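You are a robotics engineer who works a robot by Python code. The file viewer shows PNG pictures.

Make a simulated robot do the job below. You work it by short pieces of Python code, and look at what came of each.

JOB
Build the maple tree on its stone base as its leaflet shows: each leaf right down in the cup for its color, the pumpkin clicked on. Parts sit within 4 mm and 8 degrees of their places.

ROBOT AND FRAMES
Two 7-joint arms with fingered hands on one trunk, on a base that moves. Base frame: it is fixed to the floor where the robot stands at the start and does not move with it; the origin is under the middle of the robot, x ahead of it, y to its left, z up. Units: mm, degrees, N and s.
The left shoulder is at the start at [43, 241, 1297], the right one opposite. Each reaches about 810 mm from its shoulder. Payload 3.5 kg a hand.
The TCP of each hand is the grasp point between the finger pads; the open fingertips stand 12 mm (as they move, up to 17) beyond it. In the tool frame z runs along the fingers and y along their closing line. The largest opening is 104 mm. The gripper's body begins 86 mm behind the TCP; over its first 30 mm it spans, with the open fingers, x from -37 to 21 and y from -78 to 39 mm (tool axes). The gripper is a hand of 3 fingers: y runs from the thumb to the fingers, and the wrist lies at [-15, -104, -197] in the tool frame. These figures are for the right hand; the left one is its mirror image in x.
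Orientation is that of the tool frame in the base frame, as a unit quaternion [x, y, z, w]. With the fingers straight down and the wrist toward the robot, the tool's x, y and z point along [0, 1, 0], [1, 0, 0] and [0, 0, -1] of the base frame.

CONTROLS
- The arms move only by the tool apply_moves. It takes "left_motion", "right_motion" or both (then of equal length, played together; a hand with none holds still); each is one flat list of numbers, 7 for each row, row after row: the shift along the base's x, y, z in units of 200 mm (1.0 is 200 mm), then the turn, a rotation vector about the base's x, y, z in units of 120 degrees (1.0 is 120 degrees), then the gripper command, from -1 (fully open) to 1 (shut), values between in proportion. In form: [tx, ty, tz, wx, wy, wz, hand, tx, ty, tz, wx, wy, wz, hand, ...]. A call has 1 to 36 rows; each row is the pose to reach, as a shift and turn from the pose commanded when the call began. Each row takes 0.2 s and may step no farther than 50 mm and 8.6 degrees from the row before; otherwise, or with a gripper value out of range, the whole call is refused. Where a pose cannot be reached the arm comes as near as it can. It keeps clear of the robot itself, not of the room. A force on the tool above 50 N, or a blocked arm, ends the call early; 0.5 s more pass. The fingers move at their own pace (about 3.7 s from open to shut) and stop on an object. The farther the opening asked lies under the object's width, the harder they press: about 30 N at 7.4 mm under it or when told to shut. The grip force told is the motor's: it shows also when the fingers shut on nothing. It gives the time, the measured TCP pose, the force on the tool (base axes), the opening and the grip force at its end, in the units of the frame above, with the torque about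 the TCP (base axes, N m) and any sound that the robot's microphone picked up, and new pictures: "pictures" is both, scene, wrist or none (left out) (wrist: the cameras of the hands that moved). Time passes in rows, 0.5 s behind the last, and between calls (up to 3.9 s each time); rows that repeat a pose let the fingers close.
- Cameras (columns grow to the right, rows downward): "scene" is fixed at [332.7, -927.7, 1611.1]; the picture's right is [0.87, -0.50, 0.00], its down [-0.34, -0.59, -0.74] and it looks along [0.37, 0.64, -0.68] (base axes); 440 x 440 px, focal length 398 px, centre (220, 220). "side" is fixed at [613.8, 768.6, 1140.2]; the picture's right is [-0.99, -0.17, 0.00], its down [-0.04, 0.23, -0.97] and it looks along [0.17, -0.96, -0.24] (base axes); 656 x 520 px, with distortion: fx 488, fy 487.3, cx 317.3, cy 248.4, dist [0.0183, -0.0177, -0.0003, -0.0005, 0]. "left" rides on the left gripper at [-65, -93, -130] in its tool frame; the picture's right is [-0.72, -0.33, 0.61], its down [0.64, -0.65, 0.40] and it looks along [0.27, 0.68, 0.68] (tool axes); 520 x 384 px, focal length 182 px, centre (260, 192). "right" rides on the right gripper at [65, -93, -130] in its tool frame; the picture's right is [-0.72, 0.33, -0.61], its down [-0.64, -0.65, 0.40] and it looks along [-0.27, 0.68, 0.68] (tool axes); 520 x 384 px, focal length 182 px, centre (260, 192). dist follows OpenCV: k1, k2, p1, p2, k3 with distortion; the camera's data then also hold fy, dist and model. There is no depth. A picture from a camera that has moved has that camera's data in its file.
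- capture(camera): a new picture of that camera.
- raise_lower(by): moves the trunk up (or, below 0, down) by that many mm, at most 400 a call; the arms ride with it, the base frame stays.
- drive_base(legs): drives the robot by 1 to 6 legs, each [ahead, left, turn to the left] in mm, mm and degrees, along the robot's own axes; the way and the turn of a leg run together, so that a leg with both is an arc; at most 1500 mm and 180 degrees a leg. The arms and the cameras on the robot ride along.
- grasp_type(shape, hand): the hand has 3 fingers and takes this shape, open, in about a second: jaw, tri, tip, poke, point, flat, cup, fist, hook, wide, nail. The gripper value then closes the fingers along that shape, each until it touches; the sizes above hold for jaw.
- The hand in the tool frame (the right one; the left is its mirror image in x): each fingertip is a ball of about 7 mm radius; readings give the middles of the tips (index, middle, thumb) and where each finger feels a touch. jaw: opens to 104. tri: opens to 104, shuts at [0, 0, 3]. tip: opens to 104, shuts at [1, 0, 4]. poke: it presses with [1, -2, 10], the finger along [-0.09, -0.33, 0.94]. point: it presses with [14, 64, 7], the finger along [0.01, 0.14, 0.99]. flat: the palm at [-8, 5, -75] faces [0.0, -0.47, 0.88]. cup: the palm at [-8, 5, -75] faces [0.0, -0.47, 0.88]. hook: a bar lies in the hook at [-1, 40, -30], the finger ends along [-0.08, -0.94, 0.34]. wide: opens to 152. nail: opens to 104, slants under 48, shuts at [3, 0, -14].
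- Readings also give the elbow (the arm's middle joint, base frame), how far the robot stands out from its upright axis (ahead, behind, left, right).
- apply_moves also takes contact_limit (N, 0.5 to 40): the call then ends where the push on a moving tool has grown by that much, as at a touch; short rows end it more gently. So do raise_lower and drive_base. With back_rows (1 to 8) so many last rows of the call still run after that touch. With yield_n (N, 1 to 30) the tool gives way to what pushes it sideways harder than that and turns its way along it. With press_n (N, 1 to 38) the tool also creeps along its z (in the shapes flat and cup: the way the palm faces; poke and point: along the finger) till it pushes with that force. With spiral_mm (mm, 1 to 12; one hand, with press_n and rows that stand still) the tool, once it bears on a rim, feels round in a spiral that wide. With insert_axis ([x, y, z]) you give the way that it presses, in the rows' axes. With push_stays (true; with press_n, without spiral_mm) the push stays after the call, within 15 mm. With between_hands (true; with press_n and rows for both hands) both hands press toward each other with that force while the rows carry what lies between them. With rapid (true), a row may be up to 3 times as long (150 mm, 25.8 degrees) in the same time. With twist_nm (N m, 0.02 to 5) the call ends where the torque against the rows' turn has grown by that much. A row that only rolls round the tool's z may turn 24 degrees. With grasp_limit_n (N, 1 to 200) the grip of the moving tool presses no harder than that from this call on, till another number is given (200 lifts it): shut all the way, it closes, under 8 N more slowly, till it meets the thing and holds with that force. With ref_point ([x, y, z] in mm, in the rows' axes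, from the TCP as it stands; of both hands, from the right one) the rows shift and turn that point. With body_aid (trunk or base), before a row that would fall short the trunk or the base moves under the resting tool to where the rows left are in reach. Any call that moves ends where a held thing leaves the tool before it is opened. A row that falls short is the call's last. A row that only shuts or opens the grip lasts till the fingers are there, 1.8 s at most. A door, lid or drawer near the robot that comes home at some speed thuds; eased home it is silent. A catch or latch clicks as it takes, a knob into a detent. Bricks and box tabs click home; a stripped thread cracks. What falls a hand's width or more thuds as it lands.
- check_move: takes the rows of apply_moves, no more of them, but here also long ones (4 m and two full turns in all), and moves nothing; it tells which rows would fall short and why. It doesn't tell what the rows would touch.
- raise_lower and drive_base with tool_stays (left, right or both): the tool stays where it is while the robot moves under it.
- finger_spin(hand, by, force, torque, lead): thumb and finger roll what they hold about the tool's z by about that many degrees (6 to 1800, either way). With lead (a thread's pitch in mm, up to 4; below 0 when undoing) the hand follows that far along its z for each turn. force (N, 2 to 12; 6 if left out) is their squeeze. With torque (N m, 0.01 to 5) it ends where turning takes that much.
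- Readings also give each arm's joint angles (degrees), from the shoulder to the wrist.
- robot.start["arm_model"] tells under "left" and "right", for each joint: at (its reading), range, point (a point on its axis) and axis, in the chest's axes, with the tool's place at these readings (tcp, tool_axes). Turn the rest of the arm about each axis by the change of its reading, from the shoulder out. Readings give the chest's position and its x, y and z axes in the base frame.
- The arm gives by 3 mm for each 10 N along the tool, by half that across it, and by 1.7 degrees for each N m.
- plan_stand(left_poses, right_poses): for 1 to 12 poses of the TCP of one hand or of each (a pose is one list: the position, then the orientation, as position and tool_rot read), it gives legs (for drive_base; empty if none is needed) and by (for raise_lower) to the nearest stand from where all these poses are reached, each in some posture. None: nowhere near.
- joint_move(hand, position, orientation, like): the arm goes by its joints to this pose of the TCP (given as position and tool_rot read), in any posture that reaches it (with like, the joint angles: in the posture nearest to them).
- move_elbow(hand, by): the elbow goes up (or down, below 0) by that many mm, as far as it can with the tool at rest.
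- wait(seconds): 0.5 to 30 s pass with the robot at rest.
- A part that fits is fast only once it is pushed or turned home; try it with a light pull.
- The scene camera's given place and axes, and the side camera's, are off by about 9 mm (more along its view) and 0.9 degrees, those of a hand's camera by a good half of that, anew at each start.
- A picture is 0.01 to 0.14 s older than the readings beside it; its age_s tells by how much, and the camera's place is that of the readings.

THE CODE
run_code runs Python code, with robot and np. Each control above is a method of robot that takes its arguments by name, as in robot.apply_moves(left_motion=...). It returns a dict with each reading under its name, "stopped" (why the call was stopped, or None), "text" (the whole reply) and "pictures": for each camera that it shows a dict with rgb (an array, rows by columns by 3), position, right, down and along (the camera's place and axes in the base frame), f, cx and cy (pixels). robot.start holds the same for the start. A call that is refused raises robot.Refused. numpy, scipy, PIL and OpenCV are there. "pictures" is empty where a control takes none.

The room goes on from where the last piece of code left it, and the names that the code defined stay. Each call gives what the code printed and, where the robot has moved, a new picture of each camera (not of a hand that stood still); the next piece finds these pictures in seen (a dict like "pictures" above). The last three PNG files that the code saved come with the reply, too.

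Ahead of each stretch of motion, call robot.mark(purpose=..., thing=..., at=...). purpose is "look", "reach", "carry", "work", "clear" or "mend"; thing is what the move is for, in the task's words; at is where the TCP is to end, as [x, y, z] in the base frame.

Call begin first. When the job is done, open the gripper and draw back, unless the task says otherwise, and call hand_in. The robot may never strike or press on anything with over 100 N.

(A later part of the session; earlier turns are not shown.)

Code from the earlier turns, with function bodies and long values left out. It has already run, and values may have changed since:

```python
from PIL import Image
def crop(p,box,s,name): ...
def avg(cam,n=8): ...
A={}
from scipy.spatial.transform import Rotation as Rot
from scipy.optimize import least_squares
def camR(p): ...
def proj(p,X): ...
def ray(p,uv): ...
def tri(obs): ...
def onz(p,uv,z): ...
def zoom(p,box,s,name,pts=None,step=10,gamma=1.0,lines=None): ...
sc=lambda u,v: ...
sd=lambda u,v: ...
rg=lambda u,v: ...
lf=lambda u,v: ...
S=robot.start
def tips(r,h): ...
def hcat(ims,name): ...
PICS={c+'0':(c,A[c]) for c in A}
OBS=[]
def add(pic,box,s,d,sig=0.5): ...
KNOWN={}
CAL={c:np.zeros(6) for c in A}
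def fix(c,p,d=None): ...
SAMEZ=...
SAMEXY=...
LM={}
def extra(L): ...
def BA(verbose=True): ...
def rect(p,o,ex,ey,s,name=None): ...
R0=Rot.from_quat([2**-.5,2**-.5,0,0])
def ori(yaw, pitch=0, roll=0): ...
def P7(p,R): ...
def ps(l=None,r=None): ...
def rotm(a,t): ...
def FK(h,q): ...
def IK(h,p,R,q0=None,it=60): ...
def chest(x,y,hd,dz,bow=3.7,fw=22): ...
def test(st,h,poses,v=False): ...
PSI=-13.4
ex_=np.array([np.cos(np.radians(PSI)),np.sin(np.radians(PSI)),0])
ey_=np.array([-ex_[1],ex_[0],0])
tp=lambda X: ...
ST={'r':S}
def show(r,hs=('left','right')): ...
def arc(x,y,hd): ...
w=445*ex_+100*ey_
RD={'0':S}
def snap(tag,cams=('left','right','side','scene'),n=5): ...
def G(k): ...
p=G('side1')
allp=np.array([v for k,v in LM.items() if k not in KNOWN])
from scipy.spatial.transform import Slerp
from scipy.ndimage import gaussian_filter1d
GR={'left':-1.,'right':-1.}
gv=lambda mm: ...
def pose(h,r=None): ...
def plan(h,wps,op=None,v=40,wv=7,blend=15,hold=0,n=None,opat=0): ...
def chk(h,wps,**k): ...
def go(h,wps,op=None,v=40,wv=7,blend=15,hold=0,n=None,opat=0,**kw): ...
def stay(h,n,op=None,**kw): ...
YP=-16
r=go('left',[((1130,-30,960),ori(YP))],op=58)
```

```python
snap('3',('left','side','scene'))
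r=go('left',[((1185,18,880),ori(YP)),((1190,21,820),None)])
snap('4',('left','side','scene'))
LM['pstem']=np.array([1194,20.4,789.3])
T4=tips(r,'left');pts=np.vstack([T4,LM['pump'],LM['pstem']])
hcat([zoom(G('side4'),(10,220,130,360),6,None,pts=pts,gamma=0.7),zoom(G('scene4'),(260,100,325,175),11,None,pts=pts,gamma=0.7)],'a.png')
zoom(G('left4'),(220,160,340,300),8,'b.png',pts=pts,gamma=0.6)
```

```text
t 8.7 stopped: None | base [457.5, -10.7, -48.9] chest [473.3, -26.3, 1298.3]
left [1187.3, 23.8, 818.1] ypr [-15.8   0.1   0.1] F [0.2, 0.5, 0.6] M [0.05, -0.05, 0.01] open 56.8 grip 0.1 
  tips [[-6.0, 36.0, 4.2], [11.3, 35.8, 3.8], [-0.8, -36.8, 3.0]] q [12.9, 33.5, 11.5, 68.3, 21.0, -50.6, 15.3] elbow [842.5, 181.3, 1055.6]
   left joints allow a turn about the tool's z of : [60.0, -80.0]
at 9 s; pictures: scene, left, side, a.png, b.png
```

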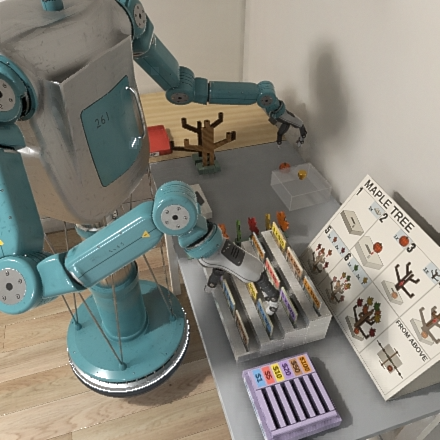

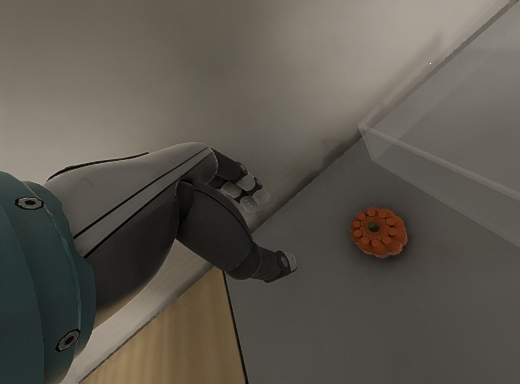

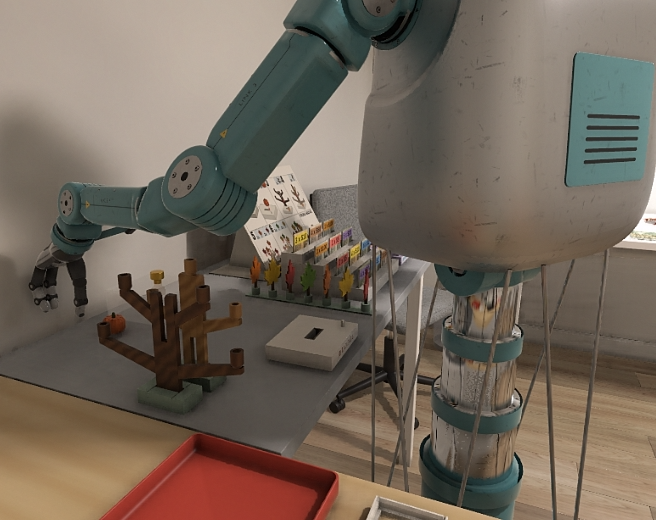

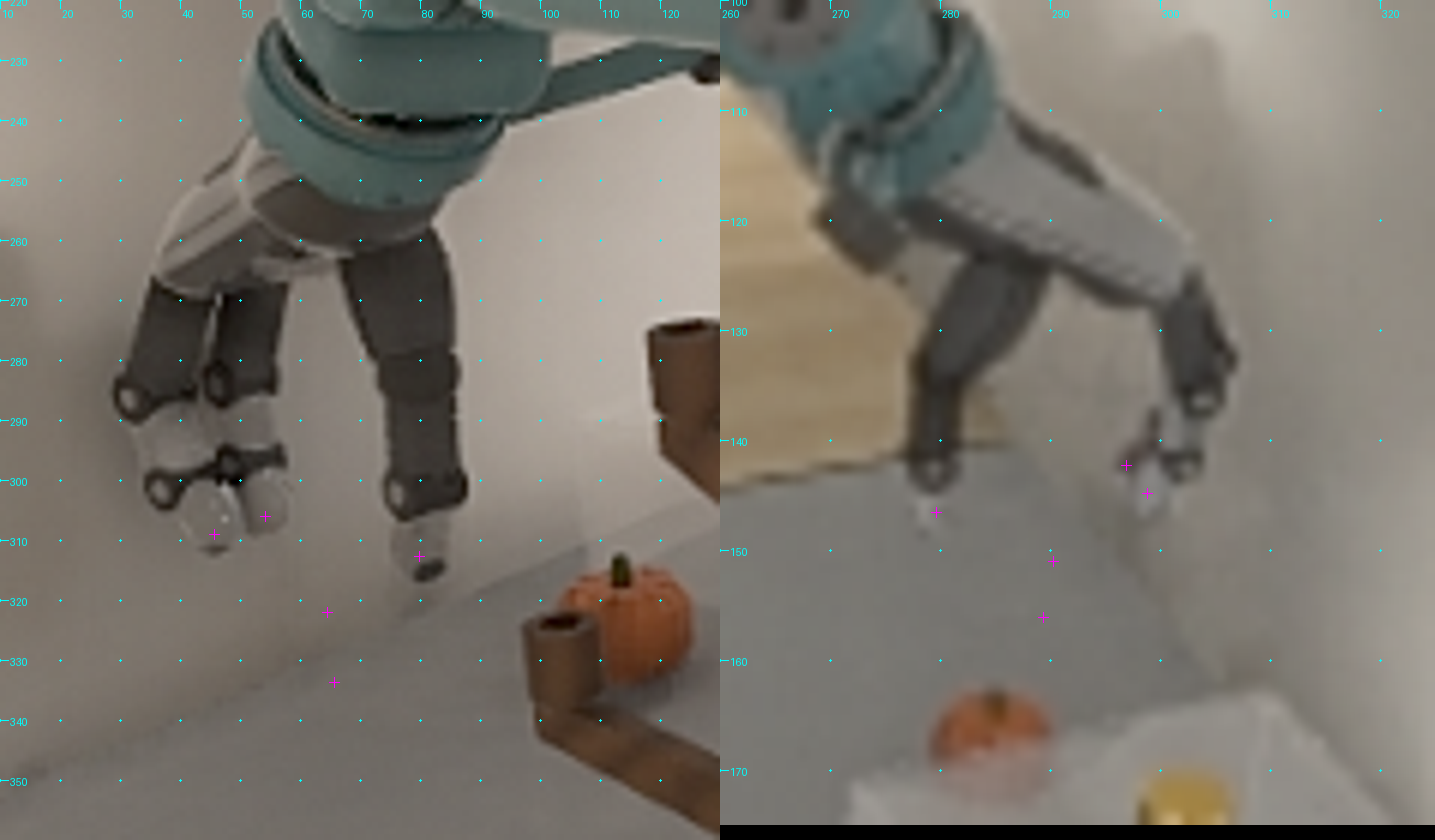

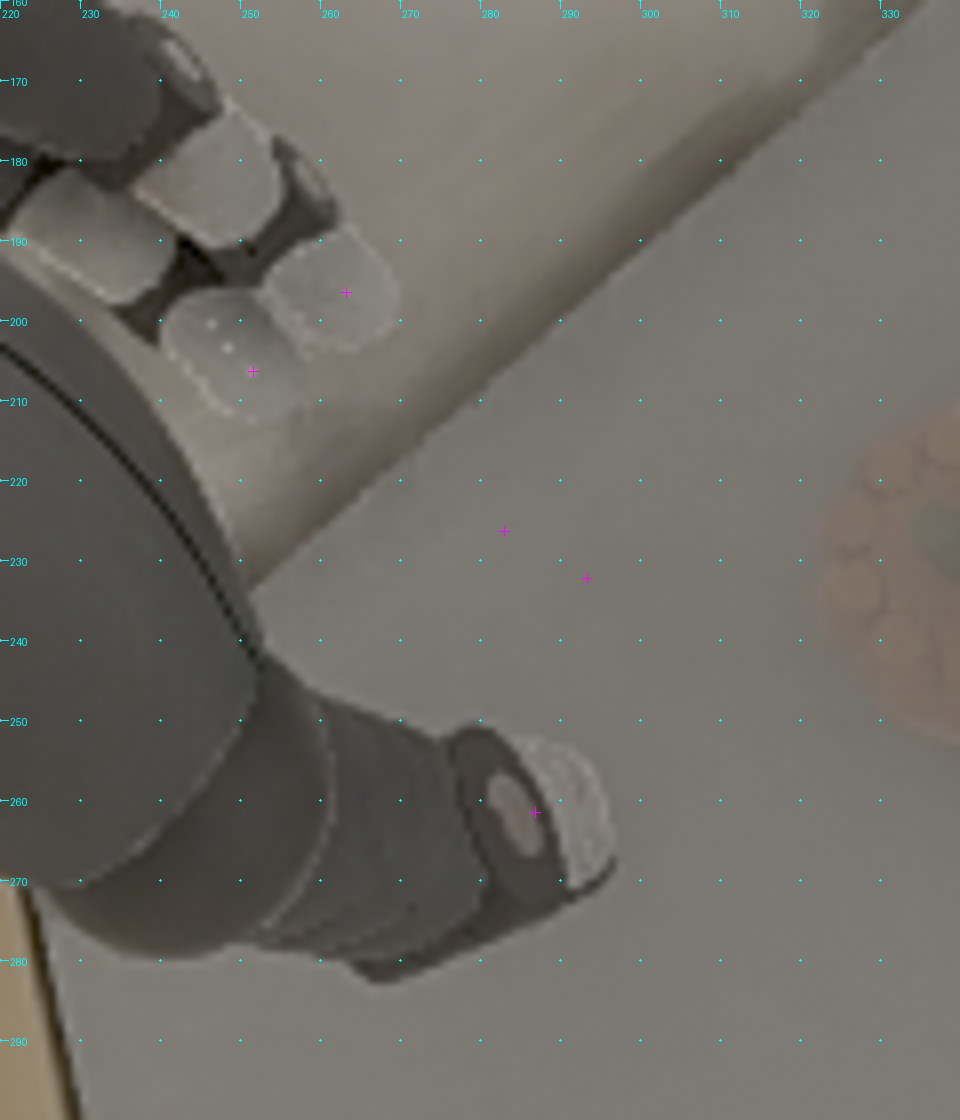

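```python
print(r['text'][-600:])
# hand pose from the hand camera's data (settled)
MOUNT={}
for h in('left','right'):
    p0,Q0=pose(h,S);c=S['pictures'][h];MOUNT[h]=(Q0.inv().apply(c['position']-p0),Q0.inv()*Rot.from_matrix(camR(c).T));print(MOUNT[h][0])
for t in '01234':
    p0,Q0=pose('left',RD[t]);c=PICS['left'+t][1];print(t,Q0.inv().apply(c['position']-p0),np.degrees(((Q0*MOUNT['left'][1]).inv()*Rot.from_matrix(camR(c).T)).as_rotvec()))
zoom(G('left4'),(335,190,425,275),10,'b.png',gamma=0.7)
X,e=tri([(G('side4'),np.array([10+620/6,220+558/6])),(G('scene4'),np.array([260+(997-720)/11,100+697/11])),(G('left4'),np.array([371.8,226.8]))]);print(X,tp(X),e)
for uv in [(360,124),(372,160)]: print(tp(onz(G('left4'),uv,750)),tp(onz(G('left4'),uv,805)))
print(tp(tri([(G('left4'),np.array([359.5,124.])),(G('left3'),np.array([329.5,201.5])),(G('left2'),np.array([204.5,275]))])[0]))
d=np.abs(PICS['side4'][1]['rgb'].astype(int)-A['side']['rgb']).max(2); Image.fromarray(np.clip(d*4,0,255).astype(np.uint8)).crop((0,200,450,450)).resize((1350,750)).save('a.png')
```

```text
0.4]
right_moment: [-0.04, 0.03, -0.01]
right_opening: 103.7
right_grip_force: 0.1
right_shape: jaw
right_fingertips: [[6.2, 57.5, 3.4], [-11.5, 58.8, 4.1], [-0.2, -58.6, 1.8]]
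right_joint angles: [29.8, 35.1, -20.1, 112.1, 27.8, -87.6, 28.4]
right_elbow: [265.8, -411.5, 1081.9]
left joints allow a turn about the tool's z of: [60.0, -80.0]
trunk travel left (down, up): [-393.0, 361.0]
robot x, y, heading: [457.5, -10.7, -48.9]
stands out: [581.0, 240.0, 623.0, 481.0]
chest position: [473.3, -26.3, 1298.3]
chest axes: [[0.659, -0.7493, -0.0653], [0.7509, 0.6605, 0.0], [0.0431, -0.0491, 0.9979]]
[ -64.1  -92.4 -130. ]
[  65.1  -92.9 -129.9]
0 [ -64.1  -92.4 -130. ] [-0. -0.  0.]
1 [ -64.4  -93.3 -131.6] [ 0.1 -0.1  0.1]
2 [ -62.5  -92.1 -130.6] [-0.1 -0.1  0. ]
3 [ -63.4  -93.9 -127.1] [-0.2 -0.   0.1]
4 [ -65.1  -92.3 -130.3] [-0.2 -0.1  0.1]
[1128.9  -29.5  790.7] [1105.   232.9  790.7] [-0.4  0.5 -0.7 -0.9  0.2 -0.3]
[1225.3  153.4  750. ] [1177.9  177.3  805. ]
[1174.5  181.   750. ] [1141.2  197.3  805. ]
[1171.9  180.6  811.9]
at 9 s; pictures: b.png, a.png
```

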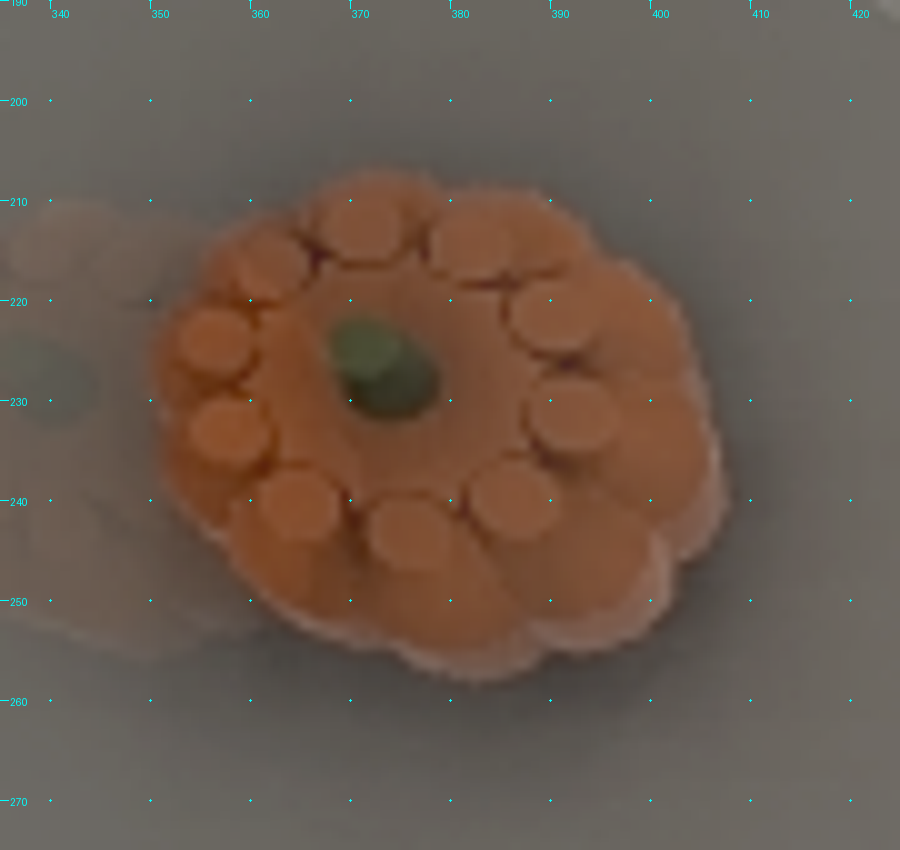

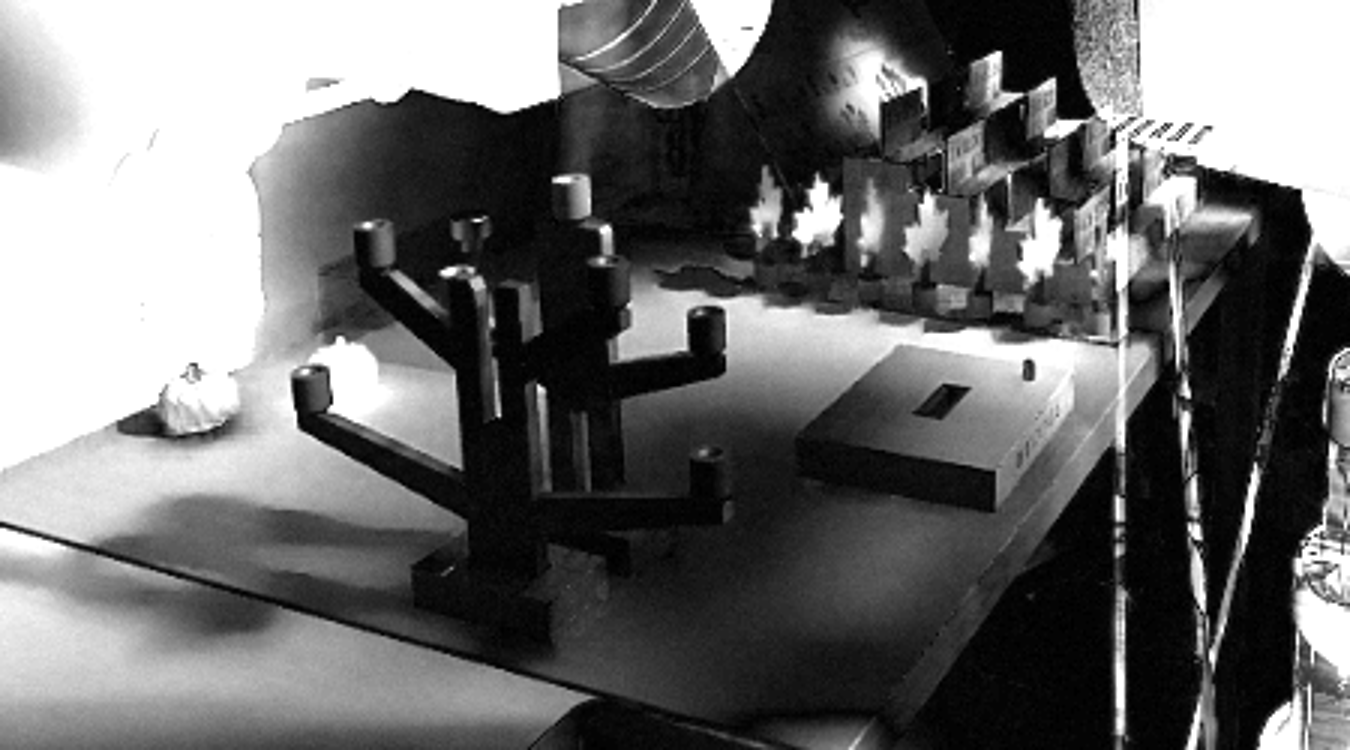

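```python
def avg(cam,n=5):
    ims=[];ps_=[]
    for i in range(n):
        p=robot.capture(camera=cam)['pictures'][cam]; ims.append(p['rgb'].astype(float));ps_.append(p['position'])
    q=dict(p); q['rgb']=np.clip(np.mean(ims,0),0,255).astype(np.uint8); q['spread']=np.ptp(ps_,axis=0)
    return q,None
def campose(h,c):
    Q=Rot.from_matrix(camR(c).T)*MOUNT[h][1].inv(); return c['position']-Q.apply([-65. if h=='left' else 65.,-92.9,-129.9]),Q
def snap(tag,cams=('left','right','side','scene'),n=4):
    RD[tag]=ST['r']; robot.capture(camera='scene');robot.capture(camera='scene')
    for c in cams:
        q=avg(c,n if c in('left','right') else 2)[0];PICS[c+tag]=(c,q)
        if c in('left','right'):
            p,Q=campose(c,q);print(c,'settled',p,(Q*R0.inv()).as_euler('ZYX',degrees=True),'spread',q['spread'])
snap('4',('left','side','scene'))
CMD={'left':(np.array([1187.4,23.0,817.5]),ori(-15.7))}
robot.mark(purpose='mend',thing='pumpkin',at=[1128,-31,815])
r=robot.move_elbow(hand='left',by=50);show(r,('left',))
r=go('left',[((1128,-31,816),ori(YP))])
snap('5',('left','side','scene'))
pts=np.vstack([tips(r,'left'),[1128.9,-29.5,790],[1128.9,-29.5,766]])
zoom(G('left5'),(220,160,340,300),8,'b.png',pts=pts,gamma=0.6)
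```

```text
left settled [1187.7   24.2  818.5] [-15.7   0.2   0.2] spread [0. 0. 0.]
t 10.3 stopped: None | base [457.6, -10.7, -48.9] chest [473.5, -26.4, 1297.8]
left [1188.9, 22.8, 818.1] ypr [-15.7  -0.    0.3] F [0.0, 0.3, 0.2] M [0.0, 0.0, 0.0] open 56.8 grip 0.0 
  tips [[-6.0, 36.0, 4.2], [11.3, 35.8, 3.8], [-0.8, -36.8, 3.0]] q [13.8, 50.5, -15.9, 68.4, 30.9, -42.6, 38.3] elbow [877.8, 222.8, 1105.6]
t 11.8 stopped: None | base [457.6, -10.7, -48.9] chest [473.4, -26.4, 1297.8]
left [1127.2, -30.4, 815.9] ypr [-16.   0.   0.] F [0.2, -0.1, 0.2] M [-0.02, 0.0, -0.02] open 56.8 grip 0.1 
  tips [[-6.0, 36.0, 4.2], [11.3, 35.8, 3.8], [-0.8, -36.8, 3.0]] q [9.1, 45.4, -15.1, 83.0, 18.0, -52.4, 50.1] elbow [857.8, 220.7, 1083.3]
   left joints allow a turn about the tool's z of : [30.0, -100.0]
left settled [1128.4  -30.5  817.2] [-16.   0.   0.] spread [0. 0. 0.]
at 12 s; pictures: scene, left, side, b.png
```

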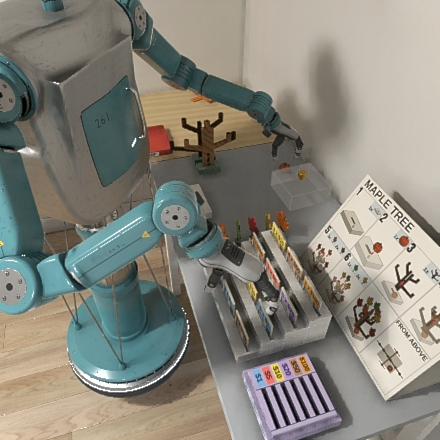

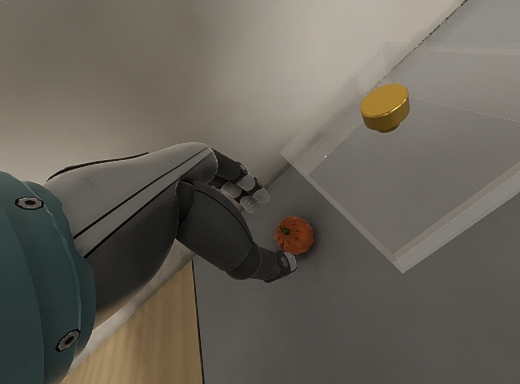

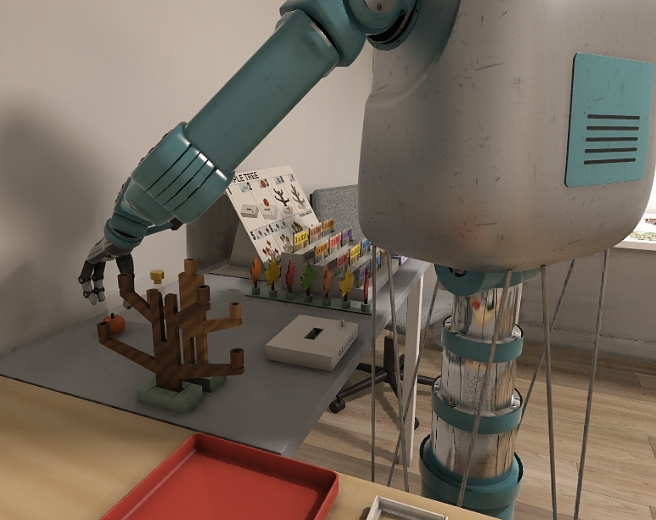

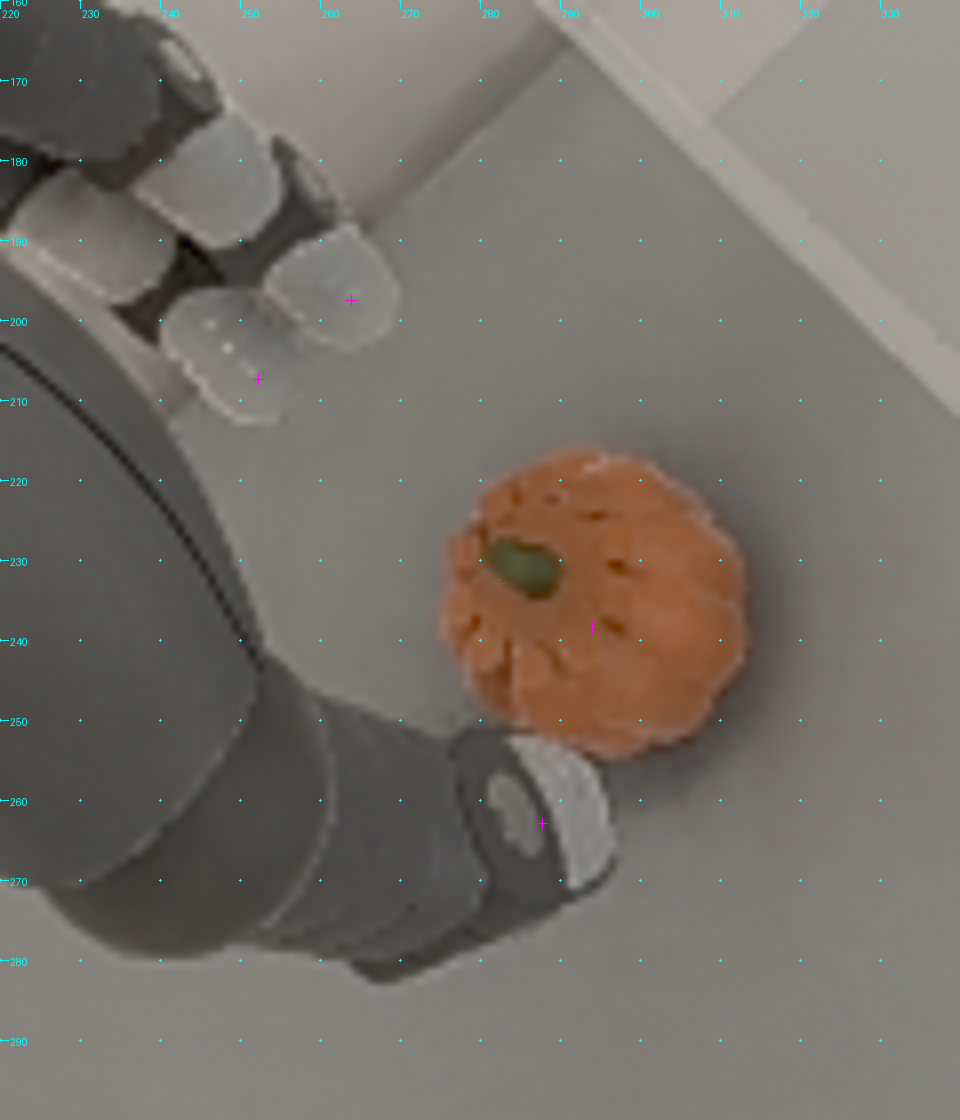

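```python
add('left5',(0,0),1,dict(ps2=(282.8,229.1),pc2=(294.2,235.2)),0.5)
add('left4',(0,0),1,dict(ps2=(371.4,224.4)),0.6)
add('side4',(0,0),1,dict(ps2=(113.3,313.0)),0.6);add('scene4',(0,0),1,dict(ps2=(285.2,163.4),pc2=(284.6,167.8)),0.6)
TOOLOBS=[('left',np.array([-6.0,36.0,4.2]),np.array([262.7,196.7]),1.0),('left',np.array([11.3,35.8,3.8]),np.array([251.6,205.8]),1.0)]
for n,X in zip(['in4','mid4','th4'],tips(RD['4'],'left')): KNOWN[n]=(X,1.2)
add('side4',(10,220),6,dict(in4=(267,510),mid4=(214,528),th4=(421,556)),0.8)
add('scene4',(260,100),11,dict(in4=(1150-720,497),th4=(932-720,515)),0.8)
PERR={}
def G(k):
    c,p=PICS[k];return fix(c,p,CAL[c]+PERR.get(k,0))
def toolcam(h,d=None):
    R=MOUNT[h][1].as_matrix().T
    return fix(h,dict(position=np.array([-65. if h=='left' else 65.,-92.9,-129.9]),right=R[0],down=R[1],along=R[2],f=182.2,cx=260.,cy=192.),d)
def BA(verbose=()):
    names=sorted({o[1] for o in OBS}); cams=list(CAL)
    for n in names:
        if n not in LM:
            ob=[(G(o[0]),o[2]) for o in OBS if o[1]==n]
            LM[n]=KNOWN[n][0].copy() if n in KNOWN else (tri(ob)[0] if len(ob)>1 else onz(ob[0][0],ob[0][1],790))
    byp={}
    for o in OBS: byp.setdefault(o[0],[]).append(o)
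    hp=[k for k in byp if PICS[k][0] in('left','right')];n0=24+6*len(hp)
    idx={n:i for i,n in enumerate(names)}
    pre={k:([idx[o[1]] for o in v],np.array([o[2] for o in v]),np.array([o[3] for o in v])[:,None]) for k,v in byp.items()}
    def res(x):
        D={c:x[6*i:6*i+6] for i,c in enumerate(cams)};E=dict(zip(hp,x[24:n0].reshape(-1,6))); X=x[n0:].reshape(-1,3); L=dict(zip(names,X)); r=[]
        for k,(ii,uv,sg) in pre.items():
            c,p=PICS[k]; r.append(((np.atleast_2d(proj(fix(c,p,D[c]+E.get(k,0)),X[ii]))-uv)/sg).ravel())
        for k in hp: r.append(E[k]/np.array([.8,.8,.8,.1,.1,.1]))
        for h,Xt,uv,sg in TOOLOBS: r.append((proj(toolcam(h,D[h]),Xt)-uv)/sg)
        for c in cams: r.append(D[c]/(np.array([7,7,12,.8,.8,.8]) if c in('scene','side') else np.array([4,4,5,.5,.5,.5])))
        for n,(v,s) in KNOWN.items():
            if n in L: r.append((L[n]-v)/s)
        for g in SAMEZ:
            z=np.array([L[n][2] for n in g if n in L]); r.append((z-z.mean())/0.4)
        for a,b in SAMEXY: r.append((L[a]-L[b])[:2]/(5 if a=='Ltop' else 1.5 if a[0]=='c' else 0.3))
        return np.concatenate(r+[extra(L)])
    x0=np.concatenate([CAL[c] for c in cams]+[PERR.get(k,np.zeros(6)) for k in hp]+[LM[n] for n in names])
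    s=least_squares(res,x0,loss='soft_l1',f_scale=1.5,x_scale='jac',max_nfev=15)
    for i,c in enumerate(cams): CAL[c]=s.x[6*i:6*i+6]
    PERR.update(zip(hp,s.x[24:n0].reshape(-1,6)))
    for n,v in zip(names,s.x[n0:].reshape(-1,3)): LM[n]=v
    sd_=np.sqrt(np.diag(np.linalg.pinv(s.jac.T@s.jac)))
    for i,c in enumerate(cams): print(c,np.round(CAL[c],2).tolist(),np.round(sd_[6*i:6*i+6],2).tolist())
    for o in OBS:
        e=proj(G(o[0]),LM[o[1]])-o[2]
        if np.abs(e).max()>2*o[3]: print('  out',o[0],o[1],e)
    for n in (names if verbose is True else verbose): print(n,LM[n],sd_[n0+3*idx[n]:n0+3+3*idx[n]])
SAMEZ[1]=['bNLb','bNRb','bFRb'];SAMEZ.append(['tFL','tNL','mNLb']);SAMEXY.append(('ps2','pc2'))
BA(['ps2','pc2','pegtop','pegbot','tFL','bNLb','Ltop','DupF','DupN'])
# forearm clearance at the grasp
def armpts(h,r):
    C=np.array(r['chest position']);Rc=np.array(r['chest axes']).T;x,Rx,pts,axs=FK(h,r[h+'_joint angles']);return C+pts@Rc.T,axs@Rc.T
pts,axs=armpts('left',r);print(pts)
a,b=pts[4]+[0,0,-15],pts[5]+[0,0,-48]
for n in('Ltop','DupF','DupN','LcupF'):
    t=np.clip((LM[n]-a)@(b-a)/((b-a)@(b-a)),-.4,1);print(n,np.linalg.norm(a+t*(b-a)-LM[n]))
```

```text
scene [1.08, 7.37, 5.9, -0.15, 0.35, 0.39] [3.56, 3.97, 3.34, 0.18, 0.16, 0.14]
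side [6.42, 2.36, -4.54, -0.31, 0.62, -0.16] [2.79, 2.13, 1.52, 0.13, 0.15, 0.09]
left [-1.67, 2.05, -0.39, -0.43, -1.01, -0.33] [0.93, 0.85, 1.17, 0.14, 0.15, 0.13]
right [-1.24, -4.91, -1.15, -0.7, -0.09, -0.06] [1.68, 1.49, 1.56, 0.17, 0.2, 0.16]
  out right0 mNLb [-1.   0.4]
ps2 [1130.5  -31.6  789.8] [1.1 0.9 1.3]
pc2 [1130.5  -31.6  766.4] [1.1 1.  1.8]
pegtop [693.2 -70.3 789. ] [0.9 1.  1.2]
pegbot [693.3 -70.3 777.9] [0.9 1.  0.9]
tFL [1270.2  136.8  752.8] [3.4 2.5 1.7]
bNLb [696.7  55.8 753.3] [0.9 1.  1. ]
Ltop [900.6 118.4 948. ] [1.4 1.5 1.1]
DupF [979.7 163.6 934. ] [1.4 1.5 1. ]
DupN [851.2 195.  934. ] [1.3 1.2 1. ]
[[ 616.9   73.2 1296.5]
 [ 667.2  117.5 1296.5]
 [ 719.5  155.6 1233.3]
 [ 856.   220.  1082.9]
 [ 922.   163.9 1047.3]
 [1031.    12.9 1013.3]
 [1062.9    3.8  969.5]]
Ltop 83.58956279069247
DupF 93.4602392844127
DupN 121.54576363340658
LcupF 106.53556138393164
at 12 s; pictures: none, as the robot has not moved
```

```python
def pose(h,r=None):
    if r is None and h in SET and SET[h][0] is ST['r']: 
        r=ST['r'];return (SET[h][1]+np.array(r[h+'_position']))/2,SET[h][2]
    r=r or ST['r'];return np.array(r[h+'_position'],float),Rot.from_quat(r[h+'_tool_rot'])
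SET={'left':(ST['r'],)+campose('left',PICS['left5'][1])}
_snap=snap
def snap(tag,cams=('left','right','side','scene'),n=4):
    _snap(tag,cams,n)
    for c in cams:
        if c in('left','right'): SET[c]=(ST['r'],)+campose(c,PICS[c+tag][1])
robot.mark(purpose='reach',thing='pumpkin',at=[1130.2,-32.5,769.5])
r=go('left',[((1130.2,-32.5,769.5),ori(YP))],v=20)
if r['stopped'] is None and np.linalg.norm(r['left_contact_force'])<4:
    r=stay('left',1,op=0,grasp_limit_n=25)
snap('6',('left','side','scene'))
pts=np.vstack([tips(r,'left'),LM['ps2'],LM['pc2']])
hcat([zoom(G('left6'),(220,160,320,280),7,None,pts=pts,gamma=0.6),zoom(G('side6'),(80,280,150,350),10,None,pts=pts,gamma=0.6)],'a.png')
```

```text
t 13.1 stopped: None | base [457.5, -10.7, -48.9] chest [473.4, -26.4, 1297.8]
left [1129.2, -33.2, 770.3] ypr [-16.   -0.2   0. ] F [-0.1, -0.3, -0.4] M [0.02, -0.03, 0.01] open 56.8 grip 0.1 
  tips [[-6.0, 36.0, 4.2], [11.3, 35.8, 3.8], [-0.8, -36.8, 3.0]] q [12.4, 40.0, -17.4, 71.3, 14.7, -44.6, 48.5] elbow [847.8, 194.2, 1069.0]
   left joints allow a turn about the tool's z of : [30.0, -80.0]
t 15.0 stopped: None | base [457.6, -10.7, -48.9] chest [473.2, -26.4, 1297.8]
left [1129.0, -33.3, 770.8] ypr [-16.   -0.1  -0.1] F [-0.8, -0.6, 1.1] M [0.02, -0.03, -0.01] open 32.3 grip 19.8 
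  tips [[-7.1, 20.7, 4.2], [10.6, 22.8, 3.4], [-0.9, -24.6, 3.1]] q [12.3, 40.0, -17.4, 71.5, 14.7, -44.7, 48.5] elbow [846.2, 195.8, 1068.2]
   left_mean force : [0.05, 0.04, 0.37]
   left_touch : [[-5.0, 16.4, 4.5], [11.0, 17.6, 3.8], [-0.3, -19.9, 2.8]]
   right_mean force : [0.06, -0.13, 0.14]
   left joints allow a turn about the tool's z of : [30.0, -80.0]
left settled [1130.1  -33.3  771.4] [-16.  -0.  -0.] spread [0. 0. 0.]
at 15 s; pictures: scene, left, side, a.png
```

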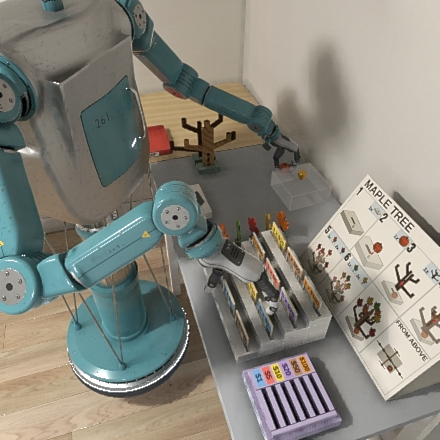

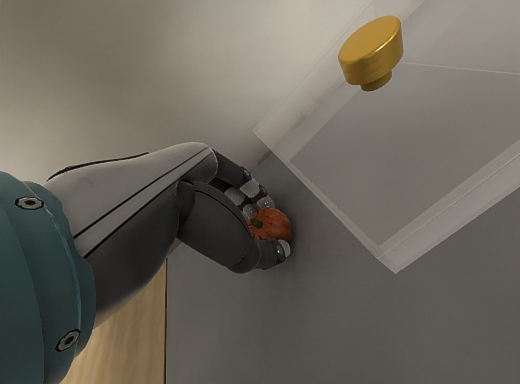

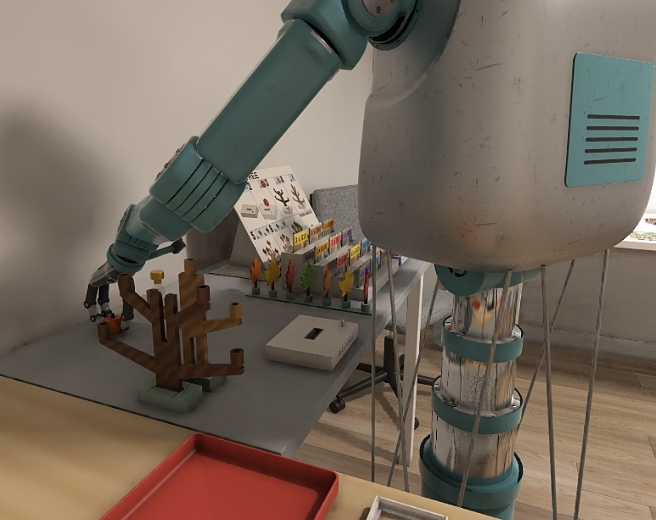

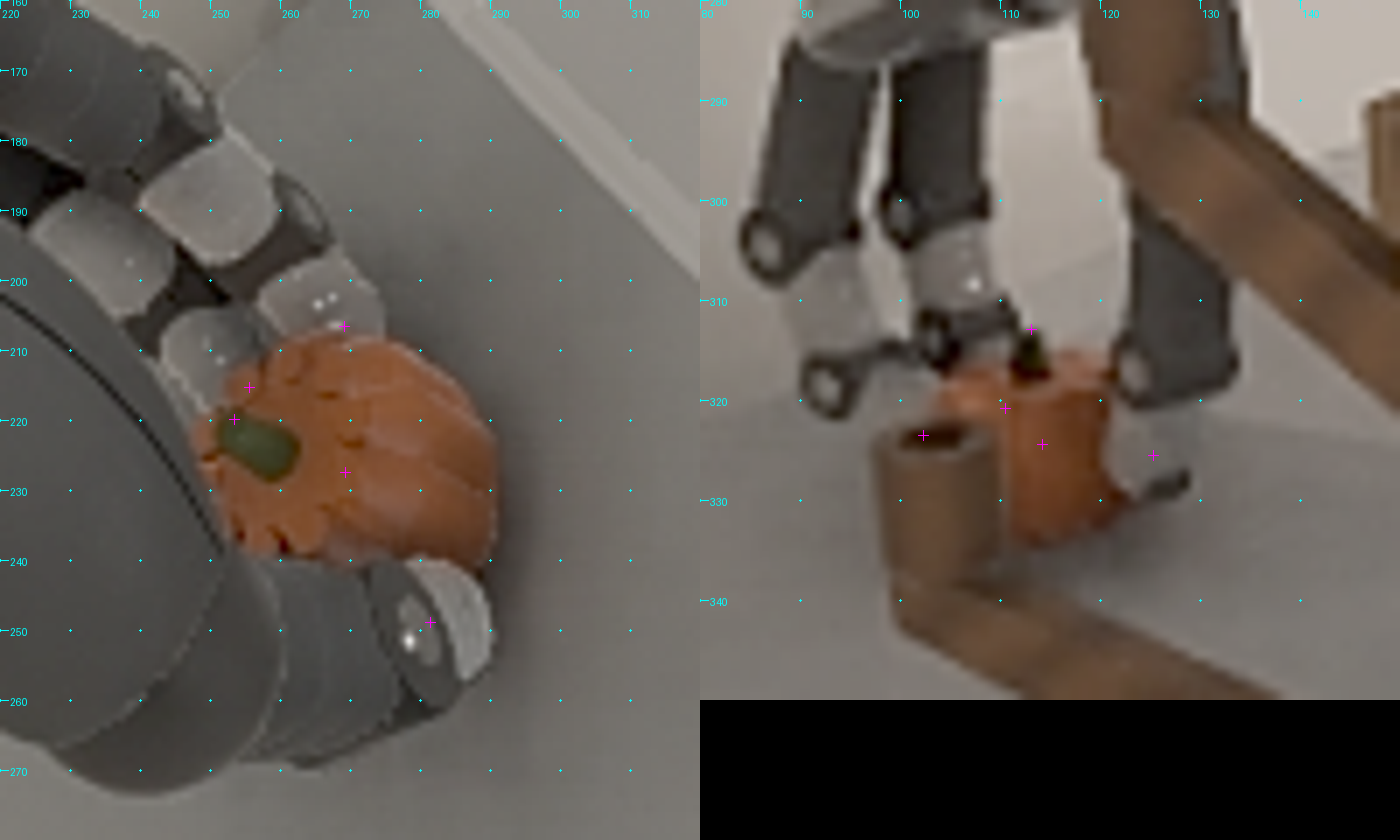

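```python
BC=np.mean([LM[k] for k in('bFL','bFR','bNL','bNR')],0);d=LM['bFL']+LM['bNL']-LM['bFR']-LM['bNR'];YB=np.degrees(np.arctan2(d[1],d[0]))-90;print(BC,YB)
def uv_(y): a=np.radians(y);return np.array([np.cos(a),np.sin(a),0]),np.array([-np.sin(a),np.cos(a),0])
ea,eb=uv_(YB)
def tr(a,b,z): v=BC+a*ea+b*eb;v[2]=z;return v
print('peg',(LM['pegtop']-BC)@ea,(LM['pegtop']-BC)@eb)
Lp=[((693,-70,800),ori(-35)),((915,178,905),ori(-103.5)),((740,-30,910),ori(-11.7)),((740,-30,960),ori(-11.7)),((900,117,915),ori(-103.5)),((740,-30,940),ori(-101.7)),((740,-30,1100),ori(-101.7))]
Rp=[((661,-222,825),ori(-5)),((661,-222,920),ori(-5)),((704,-233,825),ori(-28)),((704,-233,950),ori(-28)),((922,-285,825),ori(-5)),(tr(0,115,950),ori(YB)),(tr(0,-115,950),ori(YB)),(tr(-75,0,1010),ori(YB)),(tr(0,66,1030),ori(YB)),(tr(0,0,1070),ori(YB))]
for xp in (260,300):
  for yp in (150,210):
    for dz in (-50,-100):
        w=xp*ex_+yp*ey_; st=(w[0],w[1],PSI,dz)
        print(xp,yp,dz,test(st,'left',Lp),test(st,'right',Rp))
for uv in [(10,151),(104,122),(100,150),(50,138)]: print(uv,tp(onz(G('scene0'),uv,800)))
```

```text
[740.4 -29.5 777.8] -11.68561037460816
peg -37.93332308561974 -49.531448749855535
260 150 -50 [28, -10, 19, 16, 22, 40, 38] [31, 19, 36, 21, -444, 18, 24, 21, 26, 30]
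260 150 -100 [29, 23, 16, 23, 31, 42, 36] [24, 15, 28, 23, -6, 19, 25, 20, 28, 32]
260 210 -50 [19, 15, 21, 19, 23, 31, 33] [32, 20, 40, 26, -1435, 19, 24, 13, 27, 28]
260 210 -100 [21, 31, 19, 24, 34, 32, 32] [25, 16, 33, 23, -11, 23, 22, 12, 30, 30]
300 150 -50 [29, 33, 14, 8, 36, 44, 39] [23, 11, 32, 17, 34, 18, 19, 14, 27, 27]
300 150 -100 [29, 32, 8, 24, 34, 42, 38] [16, 6, 25, 14, 38, 19, 16, 14, 27, 29]
300 210 -50 [20, 36, 15, 12, 38, 34, 36] [25, 12, 31, 17, 33, 12, 16, 5, 27, 20]
300 210 -100 [21, 34, 12, 23, 36, 35, 35] [18, 8, 24, 14, 43, 22, 13, 5, 28, 21]
(10, 151) [170.4 584.9 800. ]
(104, 122) [517.7 700.2 800. ]
(100, 150) [485.2 494.5 800. ]
(50, 138) [309.6 636.1 800. ]
at 15 s; pictures: none, as the robot has not moved
```

```python
wps=[((1128,-33,850),ori(YP)),((1040,-60,905),ori(-22)),((870,-85,905),ori(-32))]
t=chk('left',wps);print(t)
if t.startswith('every'):
    robot.mark(purpose='carry',thing='pumpkin',at=[693,-70,800])
    r=go('left',wps,blend=25)
```

```text
every row is in reach
left fingertips at the last pose, as now bent (base frame): [[884.0, -101.0, 899.0], [895.0, -87.0, 899.0], [849.0, -71.0, 900.0]]
t 17.7 stopped: None | base [457.6, -10.7, -48.9] chest [473.3, -26.3, 1298.2]
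left [870.6, -84.9, 902.8] ypr [-32.3  -0.   -0.2] F [0.0, -0.4, -1.5] M [0.03, -0.03, -0.01] open 29.3 grip 24.7 
  tips [[-6.2, 21.2, 4.2], [10.6, 22.8, 3.4], [-0.9, -24.6, 3.1]] q [-7.0, 43.4, -26.3, 136.6, -0.6, -84.0, 62.1] elbow [802.0, 262.0, 1069.6]
   left_touch : [[-5.1, 17.2, 3.4], [10.7, 17.7, 3.8], [0.0, -19.6, 3.3]]
   left joints allow a turn about the tool's z of : [290.0, -60.0]
at 18 s; pictures: scene, left, side
```

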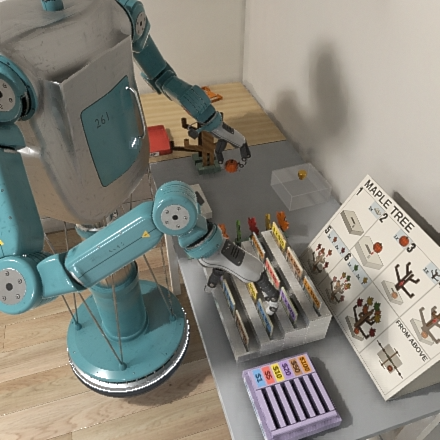

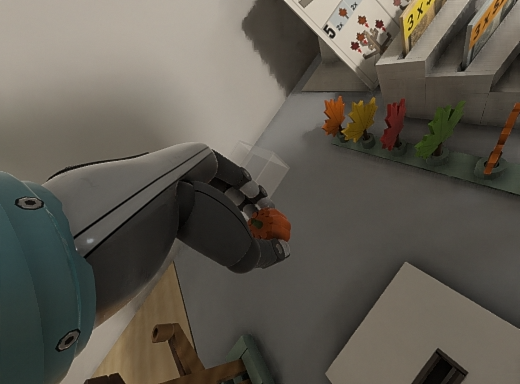

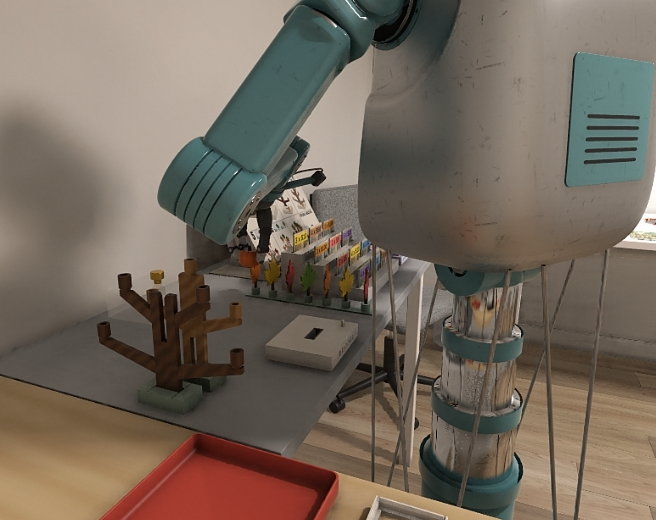

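```python
snap('7',('left','side','scene'))
robot.mark(purpose='carry',thing='pumpkin',at=[693,-70,800])
r=robot.drive_base(legs=[arc(307,81,PSI)],tool_stays='left');show(r)
snap('8')
```

```text
left settled [871.1 -84.1 903.3] [-32.4   0.1   0. ] spread [0. 0. 0.]
t 23.1 stopped: None | base [307.1, 82.2, -12.9] chest [330.6, 76.4, 1300.2]
left [872.5, -85.6, 903.5] ypr [-31.7   0.1  -0.1] F [0.8, 0.1, -0.6] M [0.02, 0.01, 0.04] open 29.2 grip 25.7 
  tips [[-6.2, 21.2, 4.2], [10.6, 22.8, 3.4], [-0.9, -24.6, 3.1]] q [50.7, -6.5, -46.6, 54.5, 13.4, -59.4, 26.0] elbow [615.2, 203.2, 1108.8]
right [738.4, -295.9, 1005.9] ypr [-13.   -0.1  -0.1] F [0.4, -0.6, -0.3] M [0.02, 0.04, 0.0] open 103.7 grip 0.1 
  tips [[6.2, 57.5, 3.4], [-11.5, 58.8, 4.1], [-0.2, -58.6, 1.8]] q [29.9, 35.1, -20.1, 112.1, 27.8, -87.6, 28.4] elbow [389.1, -353.1, 1083.2]
   left_touch : [[-4.8, 16.7, 4.1], [11.1, 18.3, 3.9], [-0.3, -20.2, 2.9]]
left settled [872.4 -82.5 904.1] [-31.6   0.1   0. ] spread [0. 0. 0.]
right settled [ 738.  -296.3 1005.3] [-13.    0.1   0. ] spread [0. 0. 0.]
at 23 s; pictures: scene, right, side
```

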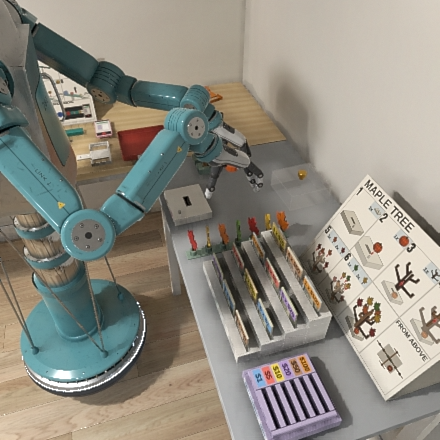

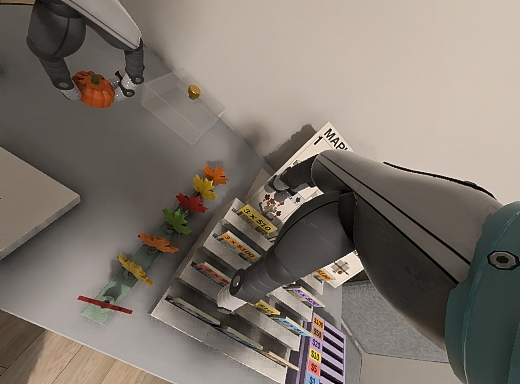

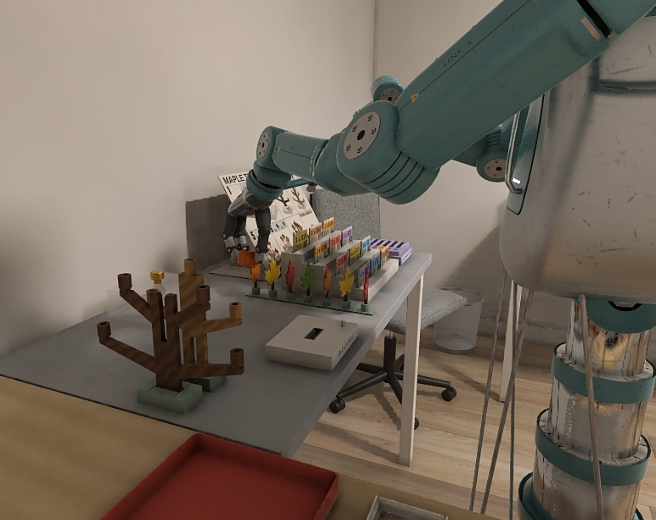

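```python
allp=np.array([v for k,v in LM.items() if k not in KNOWN and k not in('pump','pstem','ps2','pc2')])
zoom(G('right8'),(60,155,240,335),7,'a.png',pts=allp,gamma=0.7)
def inhand(h,tag,X):
    p,Q=campose(h,PICS[h+tag][1]);return p+Q.apply(X)
def circ(c,r,Q=None,n=25):
    a=np.linspace(0,2*np.pi,n);v=np.stack([r*np.cos(a),r*np.sin(a),0*a],1);return np.array(c)+v
p6,Q6=campose('left',PICS['left6'][1]);print(Q6.inv().apply(onz(G('left6'),(253.3,221.8),789.8)-p6))
pm=inhand('left','8',[[2,-1.5,-19],[2,-1.5,20.5]])
hcat([zoom(G('right8'),(55,45,145,125),9,None,pts=np.vstack([pm,inhand('left','8',r['left_fingertips'])]),gamma=0.7),zoom(G('side8'),(220,220,280,280),11,None,pts=np.vstack([pm,inhand('left','8',r['left_fingertips'])]),gamma=0.7)],'b.png')
zoom(G('left7'),(310,80,520,200),7,'c.png',pts=allp,gamma=0.7)
for a,b in [((273.5,222),(293.5,233.5)),((253,233),(314.5,248)),((233.5,243),(337,255.5)),((213.5,252.5),(359,268))]:
    X,e=tri([(G('scene0'),np.array(a)),(G('side0'),np.array(b))]);print(tp(X),e)
print(tp(np.array(r['right_position'])))
```

```text
[  2.6  -1.5 -18.4]
[ 898.9 -137.1  889.9] [ 0.4 -0.4  0.4  0.3]
[ 843.8 -133.8  861.1] [ 0.1 -0.1  0.1  0.1]
[ 788.6 -139.8  846.9] [ 0.5 -0.4  0.5  0.3]
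[ 733.8 -137.   824. ] [ 0.3 -0.2  0.3  0.1]
[ 786.9 -116.7 1005.9]
at 23 s; pictures: a.png, b.png, c.png
```

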